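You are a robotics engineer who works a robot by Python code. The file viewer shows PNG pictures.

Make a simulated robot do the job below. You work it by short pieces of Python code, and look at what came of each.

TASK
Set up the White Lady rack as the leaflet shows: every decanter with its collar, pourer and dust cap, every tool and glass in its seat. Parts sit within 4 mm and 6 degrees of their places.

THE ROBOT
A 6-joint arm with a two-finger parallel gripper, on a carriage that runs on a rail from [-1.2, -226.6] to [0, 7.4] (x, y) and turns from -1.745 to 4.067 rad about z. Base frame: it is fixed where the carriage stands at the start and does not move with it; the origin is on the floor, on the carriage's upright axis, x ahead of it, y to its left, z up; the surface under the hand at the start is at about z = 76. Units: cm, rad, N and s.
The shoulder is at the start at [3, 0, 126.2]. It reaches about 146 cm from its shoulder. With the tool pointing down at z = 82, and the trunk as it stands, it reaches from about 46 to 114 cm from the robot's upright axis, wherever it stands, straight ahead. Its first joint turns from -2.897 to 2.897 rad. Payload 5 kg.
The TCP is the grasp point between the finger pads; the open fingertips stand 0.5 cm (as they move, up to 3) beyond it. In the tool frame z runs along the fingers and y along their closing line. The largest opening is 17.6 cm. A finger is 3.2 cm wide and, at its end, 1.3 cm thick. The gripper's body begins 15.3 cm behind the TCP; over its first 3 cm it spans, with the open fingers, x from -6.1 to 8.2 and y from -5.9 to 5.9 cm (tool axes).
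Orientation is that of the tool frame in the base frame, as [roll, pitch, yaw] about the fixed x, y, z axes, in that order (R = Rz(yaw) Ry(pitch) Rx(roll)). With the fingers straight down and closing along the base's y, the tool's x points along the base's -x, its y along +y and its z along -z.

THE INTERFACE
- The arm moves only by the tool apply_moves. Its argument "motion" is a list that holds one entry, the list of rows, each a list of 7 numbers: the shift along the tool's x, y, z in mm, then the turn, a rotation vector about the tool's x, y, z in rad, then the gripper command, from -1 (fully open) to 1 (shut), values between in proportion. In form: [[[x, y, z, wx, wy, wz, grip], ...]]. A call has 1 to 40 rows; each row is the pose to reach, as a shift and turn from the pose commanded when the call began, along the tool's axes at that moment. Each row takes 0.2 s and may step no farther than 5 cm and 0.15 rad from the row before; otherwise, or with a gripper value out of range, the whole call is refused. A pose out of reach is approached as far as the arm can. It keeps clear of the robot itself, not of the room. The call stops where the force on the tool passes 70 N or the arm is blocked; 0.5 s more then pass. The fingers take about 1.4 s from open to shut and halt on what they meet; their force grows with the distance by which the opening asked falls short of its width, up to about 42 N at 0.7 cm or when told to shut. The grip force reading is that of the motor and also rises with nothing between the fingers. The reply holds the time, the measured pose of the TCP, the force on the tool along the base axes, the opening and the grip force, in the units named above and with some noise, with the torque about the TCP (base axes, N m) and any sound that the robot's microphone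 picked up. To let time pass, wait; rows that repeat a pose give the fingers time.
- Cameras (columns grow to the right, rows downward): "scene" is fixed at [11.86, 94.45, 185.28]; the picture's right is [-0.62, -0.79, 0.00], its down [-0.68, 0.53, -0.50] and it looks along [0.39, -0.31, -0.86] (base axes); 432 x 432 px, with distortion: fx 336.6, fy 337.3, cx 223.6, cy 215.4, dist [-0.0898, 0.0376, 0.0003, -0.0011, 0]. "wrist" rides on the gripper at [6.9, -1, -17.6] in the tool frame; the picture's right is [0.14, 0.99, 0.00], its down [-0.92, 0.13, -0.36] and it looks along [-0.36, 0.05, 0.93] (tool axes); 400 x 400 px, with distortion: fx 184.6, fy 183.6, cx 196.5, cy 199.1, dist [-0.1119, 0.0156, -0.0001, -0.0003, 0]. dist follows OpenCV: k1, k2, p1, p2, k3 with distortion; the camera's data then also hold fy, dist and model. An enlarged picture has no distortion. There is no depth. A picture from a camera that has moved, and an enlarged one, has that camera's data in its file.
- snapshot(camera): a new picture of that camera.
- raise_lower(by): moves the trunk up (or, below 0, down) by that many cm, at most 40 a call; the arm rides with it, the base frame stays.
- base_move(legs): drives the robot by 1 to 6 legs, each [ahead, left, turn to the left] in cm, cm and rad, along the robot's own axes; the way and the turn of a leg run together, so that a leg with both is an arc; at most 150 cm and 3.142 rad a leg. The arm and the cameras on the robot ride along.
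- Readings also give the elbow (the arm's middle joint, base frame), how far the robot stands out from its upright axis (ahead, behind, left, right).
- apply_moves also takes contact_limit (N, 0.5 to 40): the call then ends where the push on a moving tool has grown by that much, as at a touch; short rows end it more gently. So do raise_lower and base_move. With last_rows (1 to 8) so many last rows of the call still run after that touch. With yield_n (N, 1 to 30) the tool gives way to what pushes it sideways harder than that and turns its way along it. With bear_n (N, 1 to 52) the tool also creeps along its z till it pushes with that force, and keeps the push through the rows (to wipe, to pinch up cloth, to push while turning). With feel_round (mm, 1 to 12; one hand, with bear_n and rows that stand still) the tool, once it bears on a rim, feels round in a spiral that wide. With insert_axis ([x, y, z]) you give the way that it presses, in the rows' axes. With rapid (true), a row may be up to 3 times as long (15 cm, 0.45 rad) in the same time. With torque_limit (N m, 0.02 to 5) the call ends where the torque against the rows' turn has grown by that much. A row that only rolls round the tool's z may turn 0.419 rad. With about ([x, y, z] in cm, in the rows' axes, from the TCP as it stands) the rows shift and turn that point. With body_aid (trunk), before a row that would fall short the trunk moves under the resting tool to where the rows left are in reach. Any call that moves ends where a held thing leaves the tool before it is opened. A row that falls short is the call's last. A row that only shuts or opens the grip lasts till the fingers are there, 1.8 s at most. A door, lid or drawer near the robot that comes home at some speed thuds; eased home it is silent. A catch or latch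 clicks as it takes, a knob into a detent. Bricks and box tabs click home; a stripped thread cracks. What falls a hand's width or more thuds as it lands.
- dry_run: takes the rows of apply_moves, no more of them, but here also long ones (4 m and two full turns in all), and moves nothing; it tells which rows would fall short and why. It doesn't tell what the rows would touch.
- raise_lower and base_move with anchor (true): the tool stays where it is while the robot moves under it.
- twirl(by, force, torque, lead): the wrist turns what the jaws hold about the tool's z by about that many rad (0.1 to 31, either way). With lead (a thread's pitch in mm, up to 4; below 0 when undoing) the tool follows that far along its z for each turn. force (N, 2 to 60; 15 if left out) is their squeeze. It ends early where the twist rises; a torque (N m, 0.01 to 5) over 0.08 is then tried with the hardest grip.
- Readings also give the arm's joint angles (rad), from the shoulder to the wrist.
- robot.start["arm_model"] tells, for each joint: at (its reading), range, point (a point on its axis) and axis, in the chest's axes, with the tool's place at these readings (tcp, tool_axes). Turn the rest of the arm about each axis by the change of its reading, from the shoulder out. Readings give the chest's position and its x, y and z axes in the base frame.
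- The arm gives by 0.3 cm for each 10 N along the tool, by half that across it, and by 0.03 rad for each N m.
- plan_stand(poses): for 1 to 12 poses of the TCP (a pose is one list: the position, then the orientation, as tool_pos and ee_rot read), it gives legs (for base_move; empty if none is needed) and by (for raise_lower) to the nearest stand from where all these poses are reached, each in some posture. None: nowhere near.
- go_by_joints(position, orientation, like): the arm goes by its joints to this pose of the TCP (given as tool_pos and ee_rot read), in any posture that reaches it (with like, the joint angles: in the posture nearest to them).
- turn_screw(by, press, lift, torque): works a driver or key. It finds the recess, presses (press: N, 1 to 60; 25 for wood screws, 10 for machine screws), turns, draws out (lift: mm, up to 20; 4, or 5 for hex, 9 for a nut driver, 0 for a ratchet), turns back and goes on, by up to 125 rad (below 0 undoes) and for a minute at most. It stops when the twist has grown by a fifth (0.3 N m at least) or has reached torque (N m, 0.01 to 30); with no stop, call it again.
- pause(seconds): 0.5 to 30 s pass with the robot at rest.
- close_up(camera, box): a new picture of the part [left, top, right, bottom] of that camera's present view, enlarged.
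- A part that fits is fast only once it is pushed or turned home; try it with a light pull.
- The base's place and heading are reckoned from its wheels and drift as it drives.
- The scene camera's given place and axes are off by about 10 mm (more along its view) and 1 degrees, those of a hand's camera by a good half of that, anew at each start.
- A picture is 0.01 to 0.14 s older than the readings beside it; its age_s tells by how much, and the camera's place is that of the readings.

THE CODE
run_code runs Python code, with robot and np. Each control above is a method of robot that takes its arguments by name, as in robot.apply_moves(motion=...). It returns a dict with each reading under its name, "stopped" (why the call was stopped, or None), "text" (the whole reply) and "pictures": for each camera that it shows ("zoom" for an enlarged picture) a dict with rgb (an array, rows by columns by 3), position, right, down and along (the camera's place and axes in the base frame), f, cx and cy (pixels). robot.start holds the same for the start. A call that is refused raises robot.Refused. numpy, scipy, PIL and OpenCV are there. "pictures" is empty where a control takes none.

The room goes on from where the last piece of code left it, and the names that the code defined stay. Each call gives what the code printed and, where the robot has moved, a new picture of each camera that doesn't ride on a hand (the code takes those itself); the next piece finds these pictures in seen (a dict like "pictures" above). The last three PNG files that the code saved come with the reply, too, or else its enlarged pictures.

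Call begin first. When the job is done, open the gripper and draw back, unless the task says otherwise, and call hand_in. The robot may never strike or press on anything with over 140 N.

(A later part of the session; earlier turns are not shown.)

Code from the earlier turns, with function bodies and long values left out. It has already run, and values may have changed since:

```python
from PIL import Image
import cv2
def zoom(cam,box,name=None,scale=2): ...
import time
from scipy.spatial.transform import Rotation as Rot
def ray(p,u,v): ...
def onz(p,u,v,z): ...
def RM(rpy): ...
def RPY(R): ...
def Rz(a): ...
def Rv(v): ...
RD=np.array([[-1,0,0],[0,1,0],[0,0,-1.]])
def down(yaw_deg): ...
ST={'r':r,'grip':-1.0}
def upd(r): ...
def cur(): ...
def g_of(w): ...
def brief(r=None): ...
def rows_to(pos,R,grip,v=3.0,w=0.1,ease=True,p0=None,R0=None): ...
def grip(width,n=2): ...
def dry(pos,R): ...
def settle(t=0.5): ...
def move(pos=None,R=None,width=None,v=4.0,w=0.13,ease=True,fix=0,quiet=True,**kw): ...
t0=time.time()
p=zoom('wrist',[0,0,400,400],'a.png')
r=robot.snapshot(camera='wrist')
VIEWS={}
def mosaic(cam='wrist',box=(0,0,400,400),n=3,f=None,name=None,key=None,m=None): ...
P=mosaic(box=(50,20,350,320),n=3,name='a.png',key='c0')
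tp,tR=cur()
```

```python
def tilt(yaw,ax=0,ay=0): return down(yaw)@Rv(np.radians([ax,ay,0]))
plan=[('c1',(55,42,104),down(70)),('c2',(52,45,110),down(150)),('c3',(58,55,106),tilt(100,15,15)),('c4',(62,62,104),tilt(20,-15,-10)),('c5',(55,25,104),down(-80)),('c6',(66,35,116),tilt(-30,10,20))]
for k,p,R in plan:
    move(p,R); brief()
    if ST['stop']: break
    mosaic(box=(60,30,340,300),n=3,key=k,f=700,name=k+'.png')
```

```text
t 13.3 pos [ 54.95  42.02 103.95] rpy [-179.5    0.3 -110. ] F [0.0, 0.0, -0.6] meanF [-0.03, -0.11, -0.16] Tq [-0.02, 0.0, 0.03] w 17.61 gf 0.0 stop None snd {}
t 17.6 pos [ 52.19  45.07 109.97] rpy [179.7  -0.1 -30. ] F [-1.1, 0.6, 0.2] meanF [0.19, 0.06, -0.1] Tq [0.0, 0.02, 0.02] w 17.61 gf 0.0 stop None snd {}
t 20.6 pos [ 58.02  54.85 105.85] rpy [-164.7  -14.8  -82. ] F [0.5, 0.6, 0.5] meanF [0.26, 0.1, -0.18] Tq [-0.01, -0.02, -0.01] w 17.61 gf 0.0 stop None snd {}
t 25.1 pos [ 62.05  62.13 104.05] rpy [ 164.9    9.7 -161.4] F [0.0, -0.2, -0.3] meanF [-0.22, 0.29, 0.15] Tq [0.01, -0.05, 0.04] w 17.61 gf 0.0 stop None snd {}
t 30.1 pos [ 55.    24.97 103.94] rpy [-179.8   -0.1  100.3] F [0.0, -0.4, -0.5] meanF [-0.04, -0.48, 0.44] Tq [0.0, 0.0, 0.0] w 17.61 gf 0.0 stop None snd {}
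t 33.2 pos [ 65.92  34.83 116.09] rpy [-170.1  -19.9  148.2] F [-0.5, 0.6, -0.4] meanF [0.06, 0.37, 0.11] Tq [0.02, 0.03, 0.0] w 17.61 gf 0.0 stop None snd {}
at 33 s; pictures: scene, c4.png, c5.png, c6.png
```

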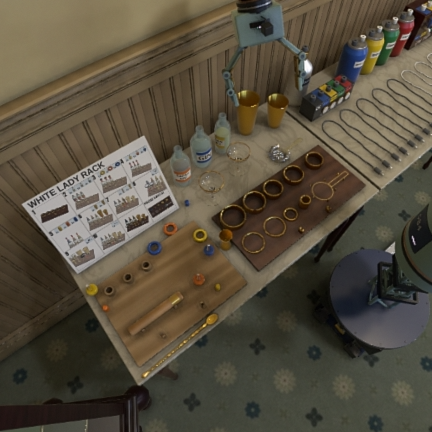

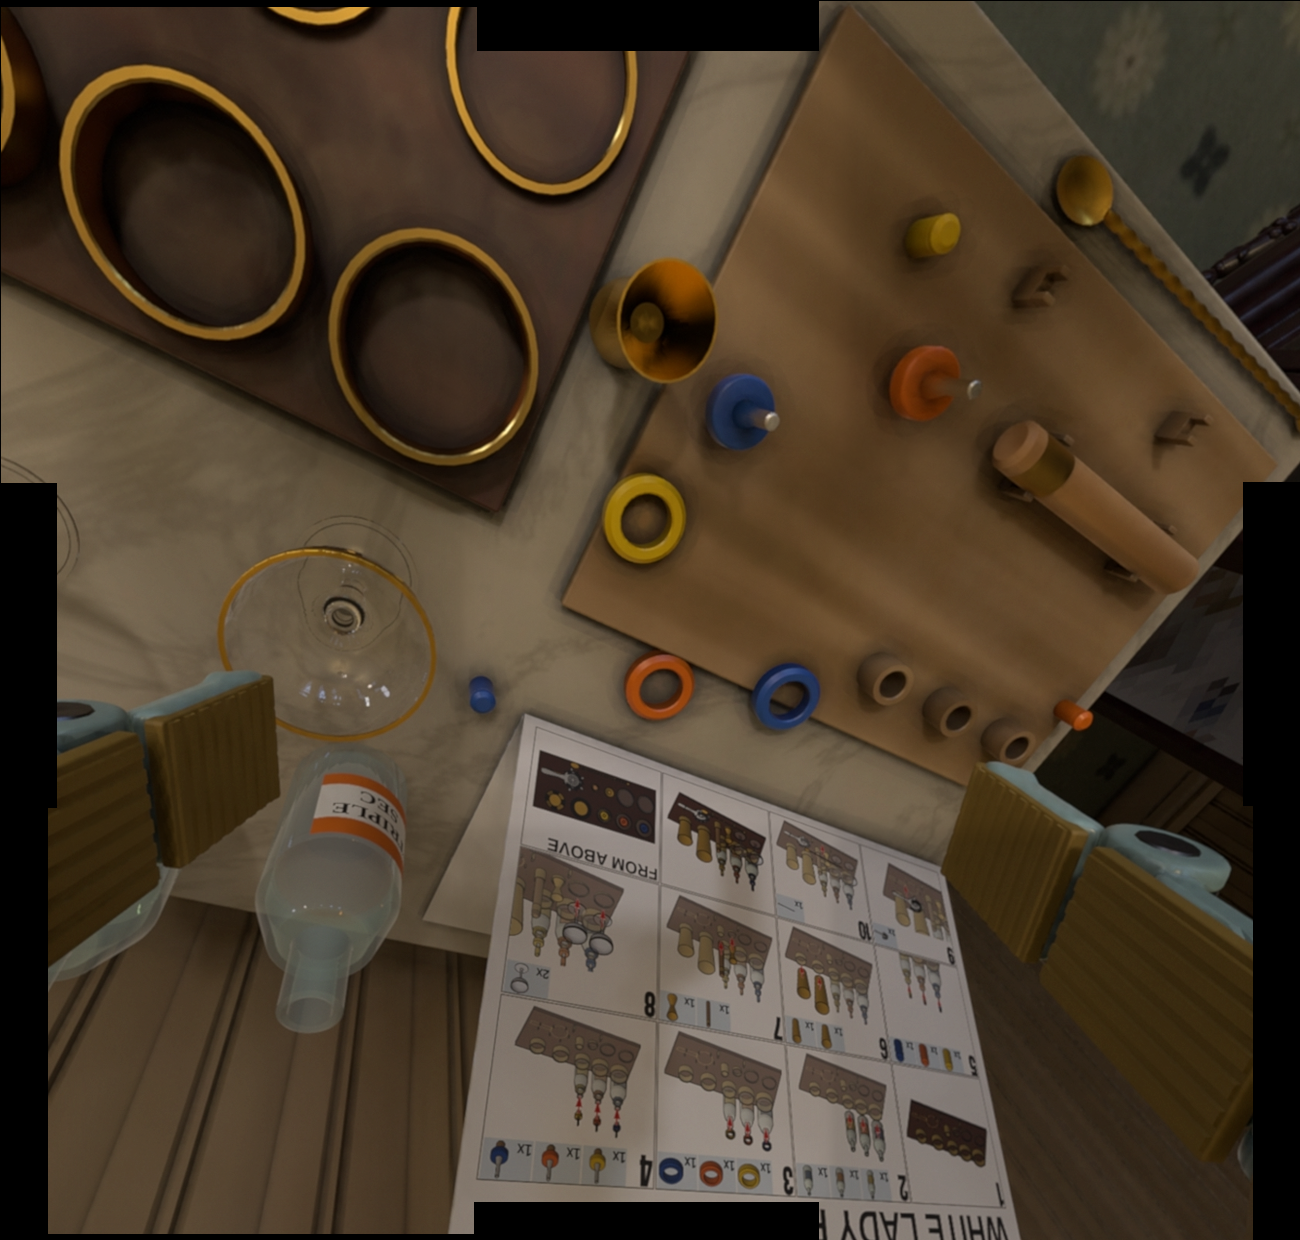

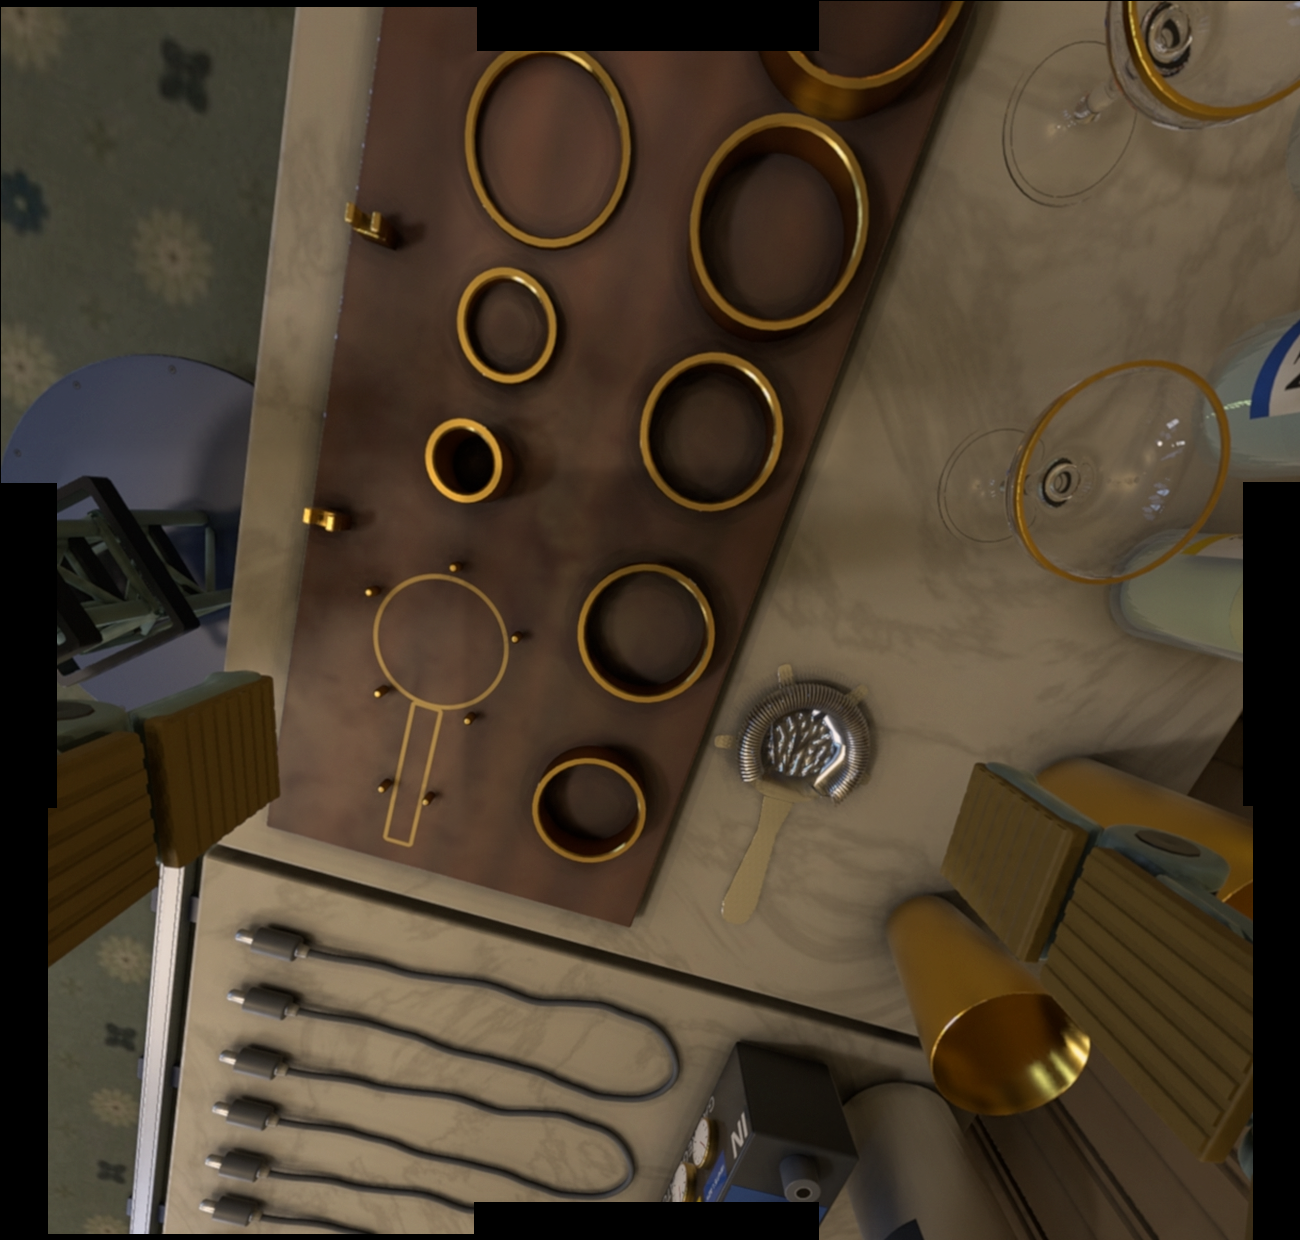

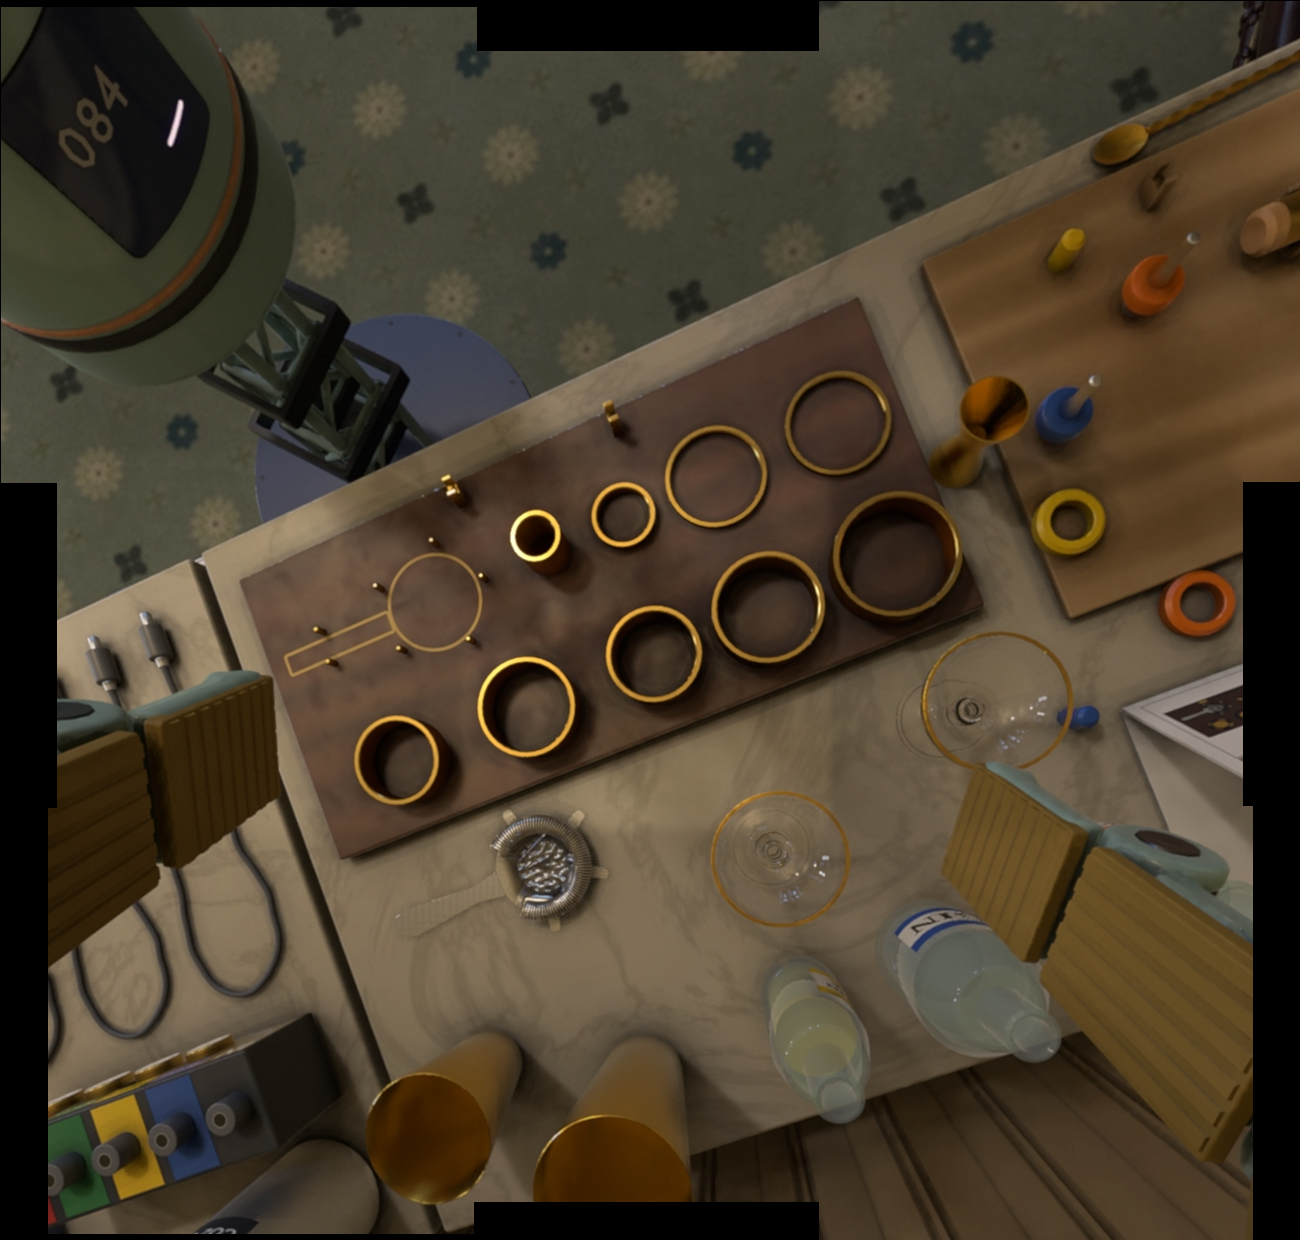

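```python
from scipy.optimize import least_squares
import pickle
def relpose(P):
    Rc=np.array([P['right'],P['down'],P['along']]).T
    return P['tR'].T@(P['position']-P['tp']), P['tR'].T@Rc
with np.printoptions(precision=4):
    for k,P in VIEWS.items():
        a,b=relpose(P); print(k,a,Rot.from_matrix(b).as_rotvec())
def proj(P,X):
    X=np.atleast_2d(X); d=X-P['position']
    z=d@P['along']
    return np.stack([P['cx']+P['f']*(d@P['right'])/z,P['cy']+P['f']*(d@P['down'])/z],-1)
def rays(P,uv):
    uv=np.atleast_2d(np.array(uv,float))
    d=np.outer((uv[:,0]-P['cx'])/P['f'],P['right'])+np.outer((uv[:,1]-P['cy'])/P['f'],P['down'])+P['along']
    return d/np.linalg.norm(d,axis=1,keepdims=True)
def plane(P,uv,z):
    d=rays(P,uv); return P['position']+d*((z-P['position'][2])/d[:,2])[:,None]
def ortho(P,z,x0,x1,y0,y1,s=20):
    # image: up = +x, left = +y
    xs=x1-np.arange(int((x1-x0)*s))/s; ys=y1-np.arange(int((y1-y0)*s))/s
    X,Y=np.meshgrid(xs,ys,indexing='ij'); pts=np.stack([X.ravel(),Y.ravel(),np.full(X.size,z)],1)
    uv=proj(P,pts).astype(np.float32).reshape(X.shape+(2,))
    bad=((pts-P['position'])@P['along']).reshape(X.shape)<1; uv[bad]=-10
    return cv2.remap(P['rgb'],uv[...,0],uv[...,1],cv2.INTER_CUBIC)
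sift=cv2.SIFT_create(contrastThreshold=0.015)
cl=cv2.createCLAHE(3.0,(8,8))
FE={}
for k,P in VIEWS.items():
    o=ortho(P,77,25,95,-25,115,15); g=cl.apply(cv2.cvtColor(o,cv2.COLOR_RGB2GRAY))
    kp,de=sift.detectAndCompute(g,None)
    xy=np.array([(95-q.pt[1]/15,115-q.pt[0]/15,77) for q in kp]); FE[k]=(xy,proj(P,xy),de); print(k,len(kp))
keys=list(FE); MT=[]
for i,a in enumerate(keys):
    for b in keys[i+1:]:
        m=cv2.BFMatcher().knnMatch(FE[a][2],FE[b][2],k=2); n=0
        for x,y in m:
            if x.distance<0.75*y.distance and np.linalg.norm(FE[a][0][x.queryIdx]-FE[b][0][x.trainIdx])<4:
                MT.append((a,b,FE[a][1][x.queryIdx],FE[b][1][x.trainIdx])); n+=1
        print(a,b,n,end='; ')
```

```text
c0 [  7.1697  -1.0356 -17.5682] [-0.3068 -0.2652  1.4126]
c1 [  6.9197  -0.9684 -17.6463] [-0.3019 -0.2638  1.4144]
c2 [  6.8608  -0.9284 -17.6376] [-0.3052 -0.2652  1.415 ]
c3 [  6.7656  -0.8713 -17.7967] [-0.3043 -0.2645  1.4138]
c4 [  7.1649  -0.9623 -17.7599] [-0.304  -0.2643  1.415 ]
c5 [  6.9648  -1.1626 -17.609 ] [-0.3041 -0.2649  1.4126]
c6 [  6.9584  -1.1103 -17.6551] [-0.3036 -0.2638  1.4147]
c0 6836
c1 5972
c2 5698
c3 6879
c4 5204
c5 5579
c6 8009
c0 c1 441; c0 c2 187; c0 c3 120; c0 c4 19; c0 c5 287; c0 c6 175; c1 c2 306; c1 c3 213; c1 c4 94; c1 c5 230; c1 c6 158; c2 c3 234; c2 c4 175; c2 c5 145; c2 c6 254; c3 c4 825; c3 c5 70; c3 c6 97; c4 c5 14; c4 c6 73; c5 c6 276;
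at 33 s; pictures: none, as the robot has not moved
```

```python
RAW={k:{a:np.array(P[a]).copy() for a in('position','right','down','along','tp','tR','f')} for k,P in VIEWS.items()}
HE0=(np.array([6.95,-1.0,-17.63]),Rv([-0.304,-0.2645,1.414]))
def campose(k,x,mode):
    Q=RAW[k]
    if mode=='cam':
        Rc=np.array([Q['right'],Q['down'],Q['along']]).T; u,_,vt=np.linalg.svd(Rc); Rc=u@vt; pc=Q['position']
    else:
        Rc=Q['tR']@HE0[1]; pc=Q['tp']+Q['tR']@HE0[0]
    return pc+Rc@x[:3],Rc@Rv(x[3:6])
A=np.array([keys.index(m[0]) for m in MT]); B=np.array([keys.index(m[1]) for m in MT])
nA=np.array([[(m[2][0]-VIEWS[m[0]]['cx'])/VIEWS[m[0]]['f'],(m[2][1]-VIEWS[m[0]]['cy'])/VIEWS[m[0]]['f']] for m in MT])
nB=np.array([[(m[3][0]-VIEWS[m[1]]['cx'])/VIEWS[m[1]]['f'],(m[3][1]-VIEWS[m[1]]['cy'])/VIEWS[m[1]]['f']] for m in MT])
def resid(x,mode,free=False,ret=False):
    ps=[campose(k,x,mode) for k in keys]
    if free: ps=[(p+x[7+6*i:10+6*i],Rv(x[10+6*i:13+6*i])@R) for i,(p,R) in enumerate(ps)]
    pp=np.array([p for p,_ in ps]); RR=np.array([R for _,R in ps])
    s=1+x[6]
    da=np.einsum('nij,nj->ni',RR[A],np.c_[nA*s,np.ones(len(A))]); db=np.einsum('nij,nj->ni',RR[B],np.c_[nB*s,np.ones(len(A))])
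    da/=np.linalg.norm(da,axis=1,keepdims=True); db/=np.linalg.norm(db,axis=1,keepdims=True)
    n=np.cross(da,db); nn=np.linalg.norm(n,axis=1); w=pp[B]-pp[A]
    dist=(w*n).sum(1)/nn
    ta=(np.cross(w,db)*n).sum(1)/nn**2; tb=(np.cross(w,da)*n).sum(1)/nn**2
    e=dist/np.sqrt(ta**2+tb**2)*700
    if ret: return e,pp[A]+da*ta[:,None]
    if free: e=np.r_[e,(x[7:].reshape(-1,6)/np.array([.1,.1,.1,.002,.002,.002])).ravel()*0.5]
    return e
for mode in('cam','tool'):
    s=least_squares(resid,np.zeros(7),args=(mode,),loss='cauchy',f_scale=0.7,x_scale=[1,1,1,.02,.02,.02,.02])
    e,X=resid(s.x,mode,ret=True)
    with np.printoptions(precision=4): print(mode,s.x,np.median(abs(e)),np.mean(abs(e)<1))
    s2=least_squares(resid,np.r_[s.x,np.zeros(6*len(keys))],args=(mode,True),loss='cauchy',f_scale=0.7)
    e,X=resid(s2.x,mode,True,ret=True)
    with np.printoptions(precision=4): print(' free',s2.x[:7],np.median(abs(e)),np.mean(abs(e)<1)); print(s2.x[7:].reshape(-1,6))
```

```text
cam [ 0.4384 -0.0537  1.5857 -0.0042 -0.0098  0.0137  0.0007] 0.5726970978966481 0.7002048713862964
 free [ 0.4394  0.0904  1.3591 -0.0029 -0.0102  0.0135 -0.0003] 0.23639641821964374 0.838379239699522
[[ 0.0214  0.0353  0.0566 -0.001   0.0001 -0.0019]
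 [-0.0244 -0.0151 -0.0429  0.0002  0.0013 -0.0002]
 [-0.0203  0.0154 -0.0067  0.0014 -0.0003  0.0009]
 [ 0.0355 -0.054  -0.0165 -0.0003  0.0002 -0.0011]
 [ 0.0088 -0.0072 -0.0478  0.0007 -0.0003  0.0009]
 [-0.09   -0.0232  0.0628  0.0011 -0.0007 -0.0004]
 [ 0.0498  0.0484  0.0041 -0.001  -0.0005  0.0023]]
tool [ 0.3549  0.053   1.0963 -0.0043 -0.0101  0.0158 -0.0046] 0.4975479924304505 0.7361711814249943
 free [ 0.3914  0.1928  1.0731 -0.0031 -0.0102  0.0137 -0.0004] 0.23631911343849418 0.837696335078534
[[-0.0202  0.0502 -0.0322 -0.0001 -0.0019 -0.0005]
 [ 0.0716  0.029  -0.0514 -0.0021  0.0008 -0.0005]
 [-0.013  -0.0652 -0.0347  0.0012  0.0005 -0.0002]
 [ 0.038   0.0058  0.0351 -0.0006  0.0001 -0.0009]
 [-0.0522 -0.003   0.0479  0.0007  0.0001  0.0001]
 [-0.0504 -0.0227  0.0212  0.0005 -0.0004  0.0009]
 [ 0.0325  0.0007  0.012  -0.0007  0.0002  0.0015]]
at 33 s; pictures: none, as the robot has not moved
```

```python
_cp=campose
def campose(k,x,mode):
    if isinstance(mode,str): return _cp(k,x,mode)
    a,b=mode
    p1,R1=_cp(k,np.zeros(6),'cam'); p0,R0=_cp(k,np.zeros(6),'tool')
    pc=p0+a*(p1-p0); Rc=R0@Rv(b*Rot.from_matrix(R0.T@R1).as_rotvec())
    return pc+Rc@x[:3],Rc@Rv(x[3:6])
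for mode in[(0,0),(1,1),(0,1),(1,0),(.5,.5),(0.5,0),(-.5,0),(0,-1)]:
    f=lambda y: resid(np.r_[y,0],mode)
    s=least_squares(f,[.4,0,1,-.003,-.01,.0137],loss='cauchy',f_scale=0.7,x_scale=[1,1,1,.02,.02,.02])
    e,X=resid(np.r_[s.x,0],mode,ret=True)
    sel=(abs(e)<1)&(X[:,0]>66)&(X[:,0]<74)&(X[:,1]>0)&(X[:,1]<60)&(abs(X[:,2]-76)<2)
    with np.printoptions(precision=4): print(mode,s.x,round(s.cost),np.median(abs(e)),np.median(X[sel,2]),sel.sum())
```

```text
(0, 0) [ 0.3547  0.0651  1.2901 -0.0041 -0.0101  0.0156] 984 0.5081306813269513 75.66488355966624 785
(1, 1) [ 0.4383 -0.0559  1.5566 -0.0042 -0.0098  0.0138] 1045 0.5719881716148145 75.74371046223455 696
(0, 1) [ 0.3992  0.0961  1.3111 -0.003  -0.0109  0.0153] 888 0.4200814104420128 76.11316974962533 852
(1, 0) [ 0.4282 -0.0445  1.5512 -0.0046 -0.0097  0.0138] 1174 0.6228989926353101 75.57289339492175 429
(0.5, 0.5) [ 0.3995  0.0066  1.427  -0.0042 -0.0101  0.0147] 915 0.4541087759528512 75.60814240413293 838
(0.5, 0) [ 0.3971  0.0163  1.4258 -0.0043 -0.0101  0.0147] 1051 0.5348168507622174 75.49329606066229 654
(-0.5, 0) [ 0.3042  0.1089  1.1579 -0.0041 -0.0099  0.0164] 995 0.5507991755676798 75.84199646407679 771
(0, -1) [ 0.3362  0.0724  1.3141 -0.0046 -0.0101  0.0166] 1377 0.7380049088691557 75.49508950655985 418
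at 33 s; pictures: none, as the robot has not moved
```

```python
CAL=np.array([0.3992,0.0961,1.3111,-0.003,-0.0109,0.0153])
def calibrate(P):
    if 'raw' not in P: P['raw']={a:np.array(P[a]).copy() for a in('position','right','down','along')}
    if P['cam']!='wrist':
        if 'SCN' in globals():
            P['position']=SCN[0]; P['right'],P['down'],P['along']=SCN[1].T
        return P
    Q=P['raw']; Rc=np.array([Q['right'],Q['down'],Q['along']]).T; u,_,vt=np.linalg.svd(Rc); Rc=u@vt
    P['position']=P['tp']+P['tR']@HE0[0]+Rc@CAL[:3]
    P['right'],P['down'],P['along']=(Rc@Rv(CAL[3:6])).T
    return P
for P in VIEWS.values(): calibrate(P)
_mosaic=mosaic
def mosaic(*a,**k):
    P=_mosaic(*a,**k); P['w']=ST['r']['grip_width']; return calibrate(P)
with np.printoptions(precision=4): print(relpose(VIEWS['c0']))
move((50,55,112),down(-50))
ims=[]
for w in (9,4.5,2.4,0):
    grip(w); settle(); brief()
    P=mosaic(box=(110,130,290,310),n=2,key='g%g'%w,f=800)
    ims.append(P)
    Ps=mosaic('scene',box=(200,60,320,180),n=1,key='gs%g'%w)
Image.fromarray(VIEWS['g0']['rgb']).save('a.png'); Image.fromarray(VIEWS['g4.5']['rgb']).save('b.png')
Image.fromarray(np.vstack([np.hstack([VIEWS['gs%g'%w]['rgb'] for w in ws]) for ws in((9,4.5),(2.4,0))])).save('c.png')
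```

```text
(array([  6.4455,  -0.5244, -16.4439]), array([[ 0.1221, -0.9233, -0.3641],
       [ 0.9925,  0.1149,  0.0413],
       [ 0.0037, -0.3664,  0.9305]]))
t 37.9 pos [ 49.91  54.94 111.91] rpy [-180.     0.1  130.1] F [0.1, -0.7, -0.5] meanF [0.17, 0.02, 0.14] Tq [0.02, 0.02, 0.0] w 9.01 gf 0.1 stop None snd {}
t 39.6 pos [ 49.91  54.95 111.91] rpy [-180.     0.1  130.1] F [-0.1, -0.2, 0.2] meanF [0.02, 0.3, 0.18] Tq [-0.02, 0.02, 0.01] w 4.47 gf 0.1 stop None snd {}
t 41.0 pos [ 49.91  54.95 111.91] rpy [-180.     0.1  130.1] F [-0.3, -0.6, -0.3] meanF [0.05, 0.08, -0.08] Tq [0.0, -0.04, 0.01] w 2.37 gf 0.0 stop None snd {}
t 42.5 pos [ 49.91  54.95 111.91] rpy [-180.     0.1  130.1] F [-0.8, -0.5, 0.4] meanF [-0.09, -0.14, 0.07] Tq [0.0, 0.0, 0.02] w 0.0 gf 31.8 stop None snd {}
at 42 s; pictures: scene, a.png, b.png, c.png
```

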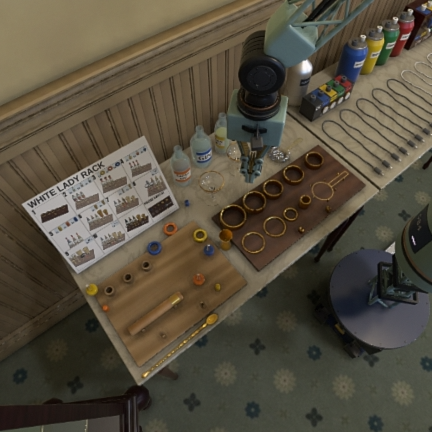

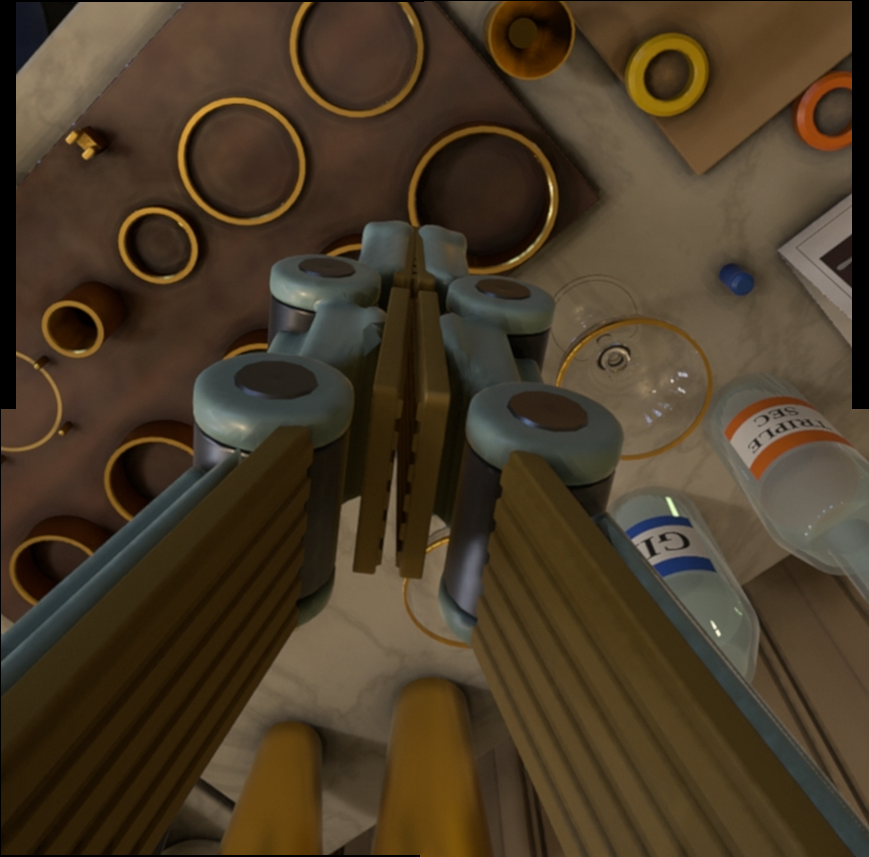

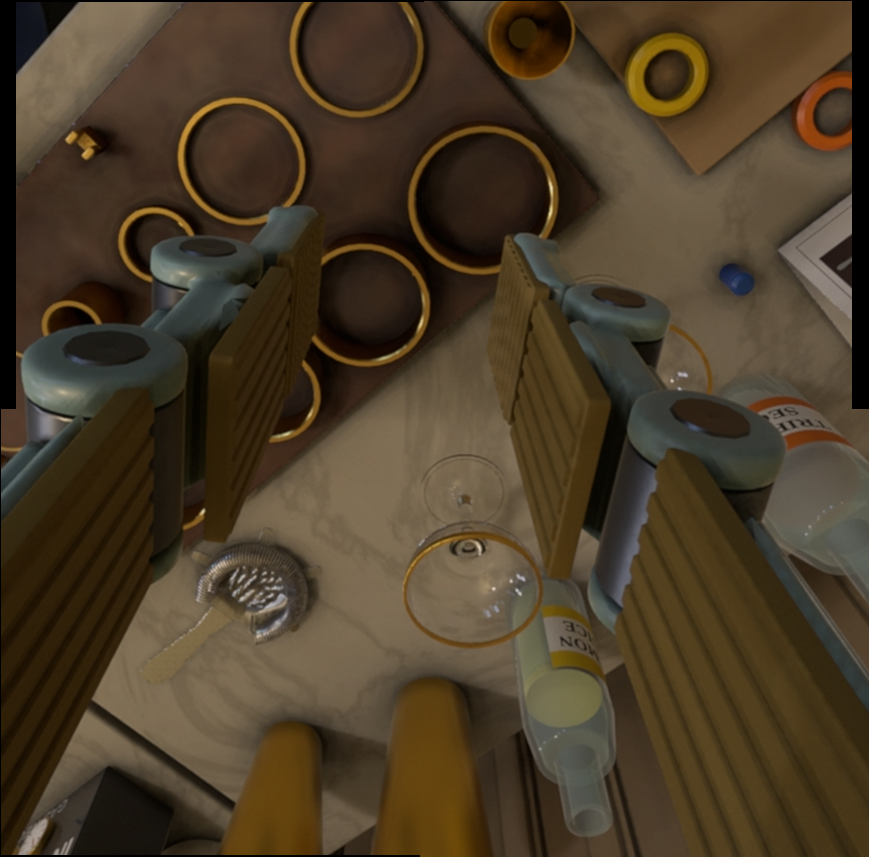

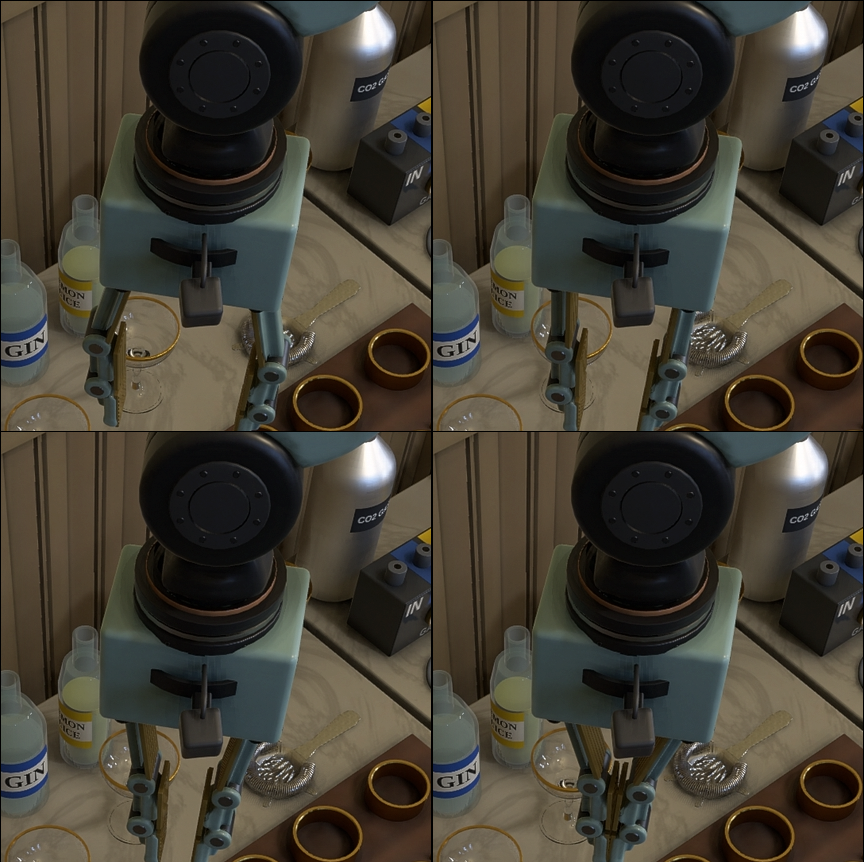

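```python
def toolview(P):
    Q=dict(P); Q['position']=P['tR'].T@(P['position']-P['tp'])
    for a in('right','down','along'): Q[a]=P['tR'].T@P[a]
    return Q
def hit(P,uv,axis,val):
    d=rays(P,uv); return P['position']+d*((val-P['position'][axis])/d[:,axis])[:,None]
Q=toolview(VIEWS['c0'])
print(hit(Q,[(331,725),(337,850),(222,765),(228,908)],1,-8.8))
print(hit(Q,[(1018,812),(987,915),(1112,868),(1068,1000)],1,8.8))
def crop(P,c,half,scale=3,name=None,grid=True):
    u,v=int(c[0]),int(c[1]); hx,hy=(half,half) if np.isscalar(half) else half
    M=np.array([[scale,0,-(u-hx)*scale],[0,scale,-(v-hy)*scale]],float)
    im=cv2.warpAffine(P['rgb'],M,(int(2*hx*scale),int(2*hy*scale)),flags=cv2.INTER_CUBIC)
    im=(255*(im/255.)**0.75).astype(np.uint8)
    if grid:
        st=20 if hx*scale/hx>=2 else 50
        for x in range((u-hx)//st*st+st,u+hx,st):
            X=int((x-u+hx)*scale); cv2.line(im,(X,0),(X,8),(255,255,255),1); cv2.putText(im,str(x),(X-12,20),0,0.35,(255,255,255),1)
        for y in range((v-hy)//st*st+st,v+hy,st):
            Y=int((y-v+hy)*scale); cv2.line(im,(0,Y),(8,Y),(255,255,255),1); cv2.putText(im,str(y),(10,Y+4),0,0.35,(255,255,255),1)
    if name: Image.fromarray(im).save(name)
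    return im
def draw(P,polys,col=(0,255,0),th=1):
    Q=dict(P); im=P['rgb'].copy()
    for X in polys:
        uv=proj(P,np.array(X,float)); cv2.polylines(im,[np.round(uv*16).astype(np.int32)],False,col,th,cv2.LINE_AA,4)
    Q['rgb']=im; return Q
def padpolys(w,tip,L=3.5):
    return [[(1.6,s*w/2,tip),(-1.6,s*w/2,tip),(-1.6,s*w/2,tip-L),(1.6,s*w/2,tip-L),(1.6,s*w/2,tip)] for s in(-1,1)]
Image.fromarray(draw(Q,padpolys(17.6,0.5))['rgb'][600:1100]).save('a.png')
Image.fromarray(draw(toolview(VIEWS['g9']),padpolys(9,2.7))['rgb']).save('b.png')
Image.fromarray(draw(toolview(VIEWS['g2.4']),padpolys(2.37,3))['rgb']).save('c.png')
```

```text
[[ 1.55 -8.8   0.31]
 [-1.8  -8.8   0.19]
 [ 1.76 -8.8  -3.94]
 [-1.12 -8.8  -4.31]]
[[ 1.41  8.8   0.34]
 [-1.59  8.8   0.24]
 [ 1.69  8.8  -3.72]
 [-1.39  8.8  -3.93]]
at 42 s; pictures: a.png, b.png, c.png
```

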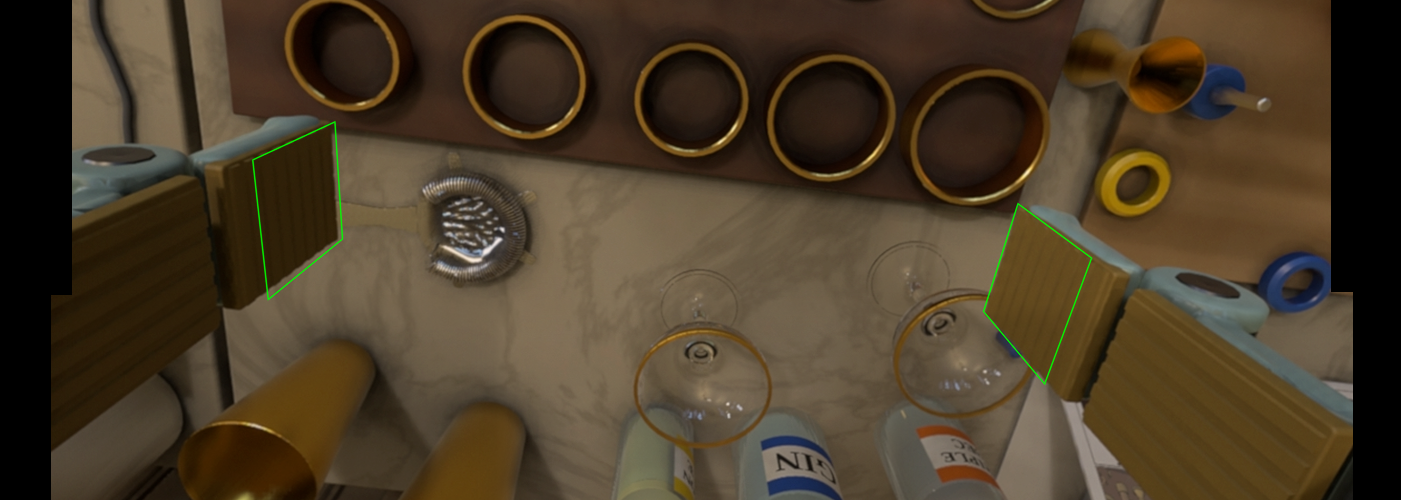

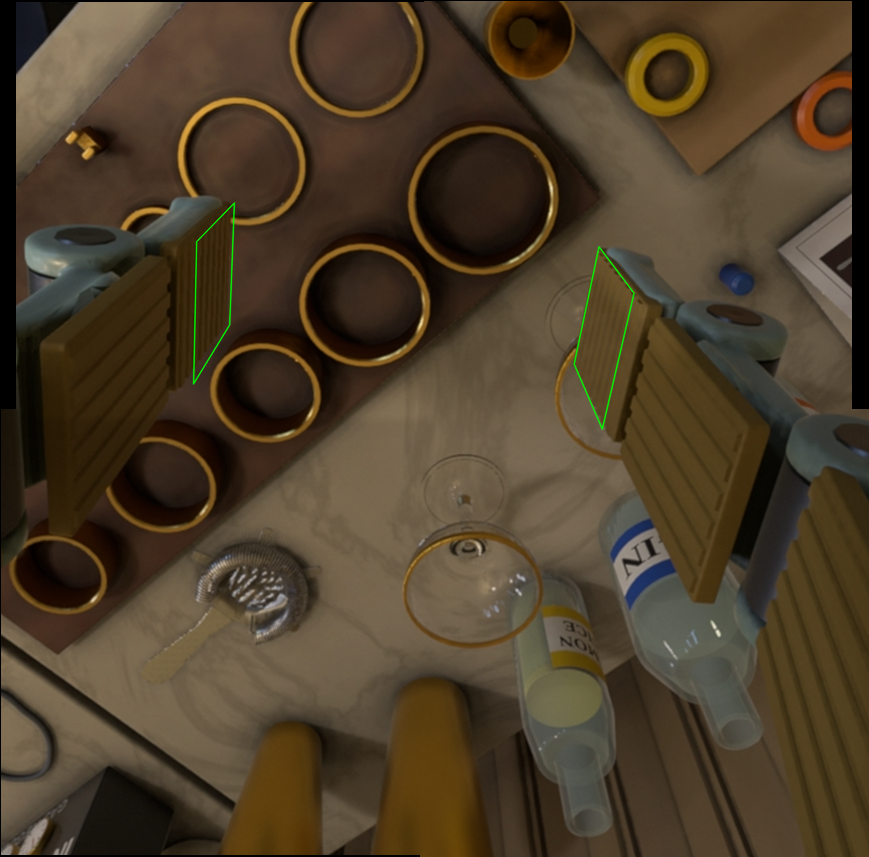

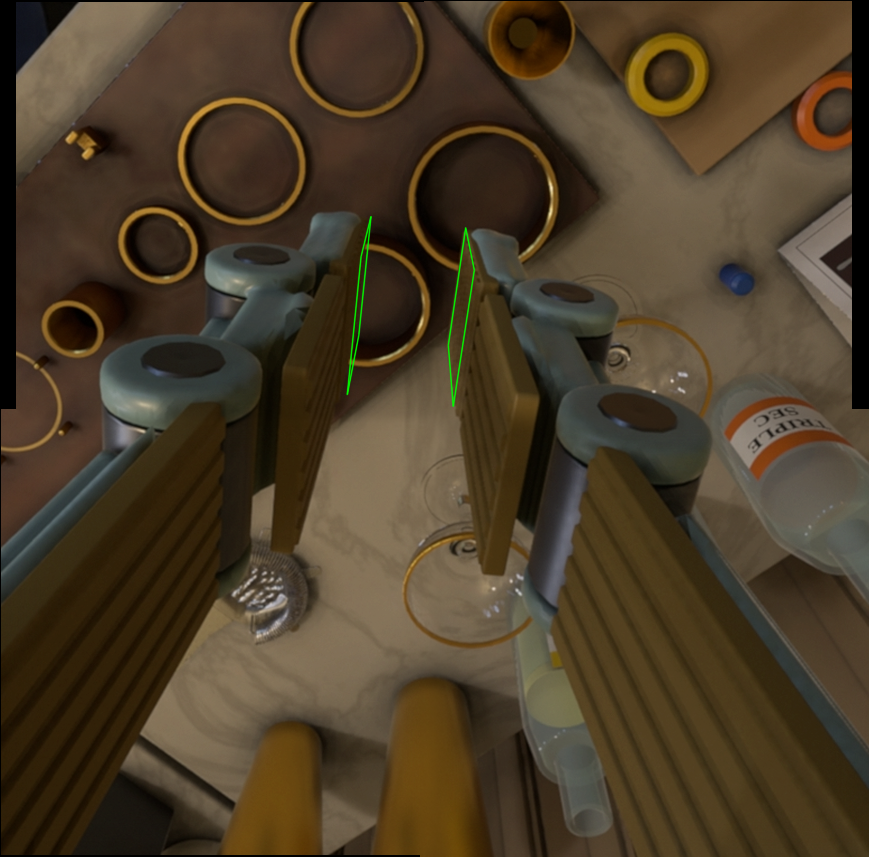

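```python
def tri(obs):
    Aa=np.zeros((3,3)); b=np.zeros(3); L=[]
    for k,uv in obs:
        P=VIEWS[k] if isinstance(k,str) else k
        d=rays(P,uv)[0]; M=np.eye(3)-np.outer(d,d); Aa+=M; b+=M@P['position']; L.append((M,P['position']))
    X=np.linalg.solve(Aa,b); return X,[round(float(np.linalg.norm(M@(X-o))),3) for M,o in L]
init={'gin':[('c0',(978,735)),('c6',(897,554))],'tsec':[('c0',(831,717)),('c6',(768,607))],'lemon':[('c0',(691,699)),('c6',(654,653))],
'tinL':[('c0',(525,677)),('c6',(526,707))],'tinS':[('c0',(342,653)),('c6',(397,760))],'cp1':[('c0',(1023,549)),('c6',(838,422))],'cp2':[('c0',(868,527)),('c6',(716,476))],'jig':[('c0',(743,510)),('c6',(623,514))],'mud':[('c0',(629,490)),('c6',(535,535))],'strn':[('c0',(465,469)),('c6',(435,602))]}
rad0={'gin':4.3,'tsec':3.9,'lemon':3.4,'tinL':3.6,'tinS':3.3,'cp1':4.0,'cp2':4.0,'jig':2.4,'mud':1.75,'strn':3.9}
from scipy.ndimage import map_coordinates,gaussian_filter1d
def circ(c,r,n=72,N=None):
    t=np.linspace(0,2*np.pi,n+1)
    e1,e2=np.array([1.,0,0]),np.array([0,1.,0])
    if N is not None:
        N=np.array(N,float)/np.linalg.norm(N); e1=np.cross([0,1,0] if abs(N[1])<.9 else [1,0,0],N); e1/=np.linalg.norm(e1); e2=np.cross(N,e1)
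    return np.array(c)+r*(np.outer(np.cos(t),e1)+np.outer(np.sin(t),e2))
def f_gold(im): im=im.astype(np.float32); return (im[...,0]+im[...,1])/2-0.5*im[...,2]
def edgepts(P,c,r,span,feat,kind,thr=8,n=90,N=None):
    key='_'+feat.__name__
    if key not in P: P[key]=feat(P['rgb'])
    F=P[key]; ss=np.linspace(-span,span,61)
    U=np.stack([proj(P,circ(c,r+s,n,N)[:-1]) for s in ss],1)
    H,W=F.shape; ok=(U[...,0].min(1)>2)&(U[...,1].min(1)>2)&(U[...,0].max(1)<W-3)&(U[...,1].max(1)<H-3)
    pr=map_coordinates(F,[U[...,1],U[...,0]],order=1)
    pl=np.linalg.norm(U[:,-1]-U[:,0],axis=1).mean()/60
    out=[]
    for i in np.where(ok)[0]:
        g=gaussian_filter1d(pr[i],max(0.8/pl,1),order=1,mode='nearest')/pl
        if kind=='band':
            a=g.argmax(); b=g.argmin()
            if not(0<a<b<60) or g[a]<thr or -g[b]<thr: continue
            j=(a+b)/2; out.append(np.r_[(U[i,int(np.floor(j))]+U[i,int(np.ceil(j))])/2,(b-a)*span/30])
        else:
            h=g if kind=='rise' else(-g if kind=='fall' else abs(g)); a=h.argmax()
            if not 0<a<60 or h[a]<thr: continue
            out.append(np.r_[U[i,a],0])
    return np.array(out).reshape(-1,3)
def fitcircle(vs,c,r,spans=(0.8,0.5,0.45),feat=f_gold,kind='band',thr=4,fixz=False,fixr=False,verbose=True,minpts=25):
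    x=np.r_[c,r].astype(float); vs=[VIEWS[v] if isinstance(v,str) else v for v in vs]
    for sp in spans:
        D=[(P,edgepts(P,x[:3],x[3],sp,feat,kind,thr)) for P in vs if (x[:3]-P['position'])@P['along']>5]
        D=[(P,e) for P,e in D if len(e)>=minpts]
        if not D: print('no edges'); return x
        def f(y):
            o=[np.linalg.norm(plane(P,e[:,:2],y[2])[:,:2]-y[:2],axis=1)-y[3] for P,e in D]
            return np.concatenate(o+[[(y[2]-c[2])*(100 if fixz else 0.001),(y[3]-r)*(100 if fixr else 0)]])
        s=least_squares(f,x,loss='cauchy',f_scale=0.06); x=s.x
    if verbose:
        per=[]
        for P,e in D:
            X=plane(P,e[:,:2],x[2])[:,:2]
            q=least_squares(lambda y:np.linalg.norm(X-y[:2],axis=1)-y[2],x[[0,1,3]],loss='cauchy',f_scale=0.03).x
            per.append(np.round(q-x[[0,1,3]],2).tolist())
        print(x,'med res',round(np.median(abs(s.fun)),3),'band',round(np.median(np.concatenate([e[:,2] for _,e in D])),2),per)
    return x
SEAT={}
for k,o in init.items():
    X,e=tri(o); print(k,X,e)
    SEAT[k]=fitcircle(['c0','c1','c2','c3','c5','c6'],X,rad0[k])
```

```text
gin [55.8  55.35 79.6 ] [0.076, 0.076]
[55.95 55.08 80.27  4.33] med res 0.031 band 0.44 [[-0.01, 0.03, 0.01], [-0.01, -0.02, -0.0], [0.03, 0.02, 0.01], [0.04, -0.01, 0.01], [-0.01, -0.02, 0.03], [-0.08, 0.09, 0.01]]
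tsec [55.75 45.23 80.  ] [0.05, 0.05]
[55.87 45.08 80.25  3.96] med res 0.023 band 0.4 [[0.0, 0.03, -0.0], [-0.02, -0.03, -0.01], [0.0, 0.01, 0.01], [0.02, -0.0, 0.01], [0.02, -0.04, -0.02], [-0.12, 0.09, 0.01]]
lemon [55.66 35.99 80.32] [0.084, 0.084]
[55.78 35.89 80.29  3.47] med res 0.03 band 0.39 [[0.01, 0.02, -0.01], [-0.03, -0.05, -0.0], [-0.01, 0.01, 0.01], [0.04, 0.02, 0.01], [0.02, -0.03, -0.02], [-0.14, 0.09, 0.01]]
tinL [55.6  25.22 80.21] [0.018, 0.018]
[55.68 25.11 80.1   3.72] med res 0.03 band 0.38 [[0.02, 0.01, -0.0], [-0.03, -0.06, 0.01], [-0.01, -0.01, 0.02], [0.05, 0.07, -0.02], [0.02, -0.02, -0.01], [-0.16, 0.08, 0.01]]
tinS [55.5  13.84 80.37] [0.066, 0.066]
[55.56 13.81 80.47  3.34] med res 0.03 band 0.38 [[0.0, -0.01, -0.0], [-0.02, -0.01, -0.02], [0.01, 0.02, 0.0], [0.08, 0.22, -0.01], [0.03, -0.04, 0.0], [-0.09, 0.05, 0.01]]
cp1 [44.1  55.76 77.62] [0.083, 0.083]
[44.35 55.5  78.02  3.77] med res 0.03 band 0.38 [[-0.01, 0.01, -0.01], [-0.01, -0.04, -0.01], [0.02, 0.03, 0.01], [0.05, -0.02, 0.01], [-0.09, 0.12, -0.0]]
cp2 [44.09 45.66 77.8 ] [0.067, 0.067]
[44.27 45.49 78.04  3.78] med res 0.03 band 0.36 [[-0.01, 0.01, -0.0], [-0.02, -0.03, -0.0], [-0.01, 0.03, 0.01], [0.04, -0.01, 0.01], [0.05, -0.05, -0.03], [-0.13, 0.13, 0.0]]
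jig [44.17 37.74 78.7 ] [0.108, 0.108]
[44.2  37.69 78.47  2.35] med res 0.024 band 0.38 [[0.01, 0.0, -0.01], [-0.03, -0.03, 0.0], [-0.02, 0.03, 0.01], [0.06, -0.0, 0.01], [0.02, -0.02, -0.0], [-0.14, 0.12, 0.0]]
mud [44.21 31.01 82.03] [0.09, 0.09]
[44.14 30.89 81.51  1.75] med res 0.028 band 0.38 [[0.01, -0.01, -0.0], [-0.03, -0.03, 0.01], [-0.03, 0.02, 0.01], [0.06, 0.01, 0.0], [0.03, -0.01, -0.0], [-0.16, 0.12, 0.0]]
strn [43.97 20.64 77.71] [0.086, 0.086]
[44.07 20.53 77.63  3.97] med res 0.03 band 0.29 [[0.02, -0.01, -0.0], [-0.03, -0.04, 0.0], [-0.04, 0.01, 0.01], [0.08, 0.08, -0.01], [0.03, -0.02, -0.0], [-0.17, 0.11, 0.0]]
at 42 s; pictures: none, as the robot has not moved
```

```python
move((52,75,100),down(0),width=17.6); brief()
mosaic(box=(60,30,340,300),n=3,key='d0',f=700,name='a.png')
move((55,97,96),tilt(70,0,0)); brief()
mosaic(box=(60,30,340,300),n=3,key='d1',f=700,name='b.png')
move((50,85,98),tilt(170,0,0)); brief()
mosaic(box=(60,30,340,300),n=3,key='d2',f=700,name='c.png')
```

```text
t 45.6 pos [ 52.22  75.09 100.01] rpy [-179.8    0.1  179.8] F [0.9, -0.3, 0.3] meanF [-0.47, 0.29, -0.28] Tq [-0.01, -0.01, 0.01] w 17.6 gf 0.0 stop None snd {}
t 49.5 pos [54.91 97.13 95.9 ] rpy [ 179.9   -0.1 -110. ] F [-0.2, -0.1, -0.2] meanF [0.05, 0.11, 0.04] Tq [-0.01, -0.02, 0.0] w 17.6 gf 0.0 stop None snd {}
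t 54.6 pos [49.97 84.74 98.04] rpy [-179.8    0.2   -9.7] F [-0.5, -0.4, -0.4] meanF [0.12, 0.05, 0.14] Tq [-0.01, -0.02, -0.05] w 17.6 gf 0.0 stop None snd {}
at 55 s; pictures: scene, a.png, b.png, c.png
```

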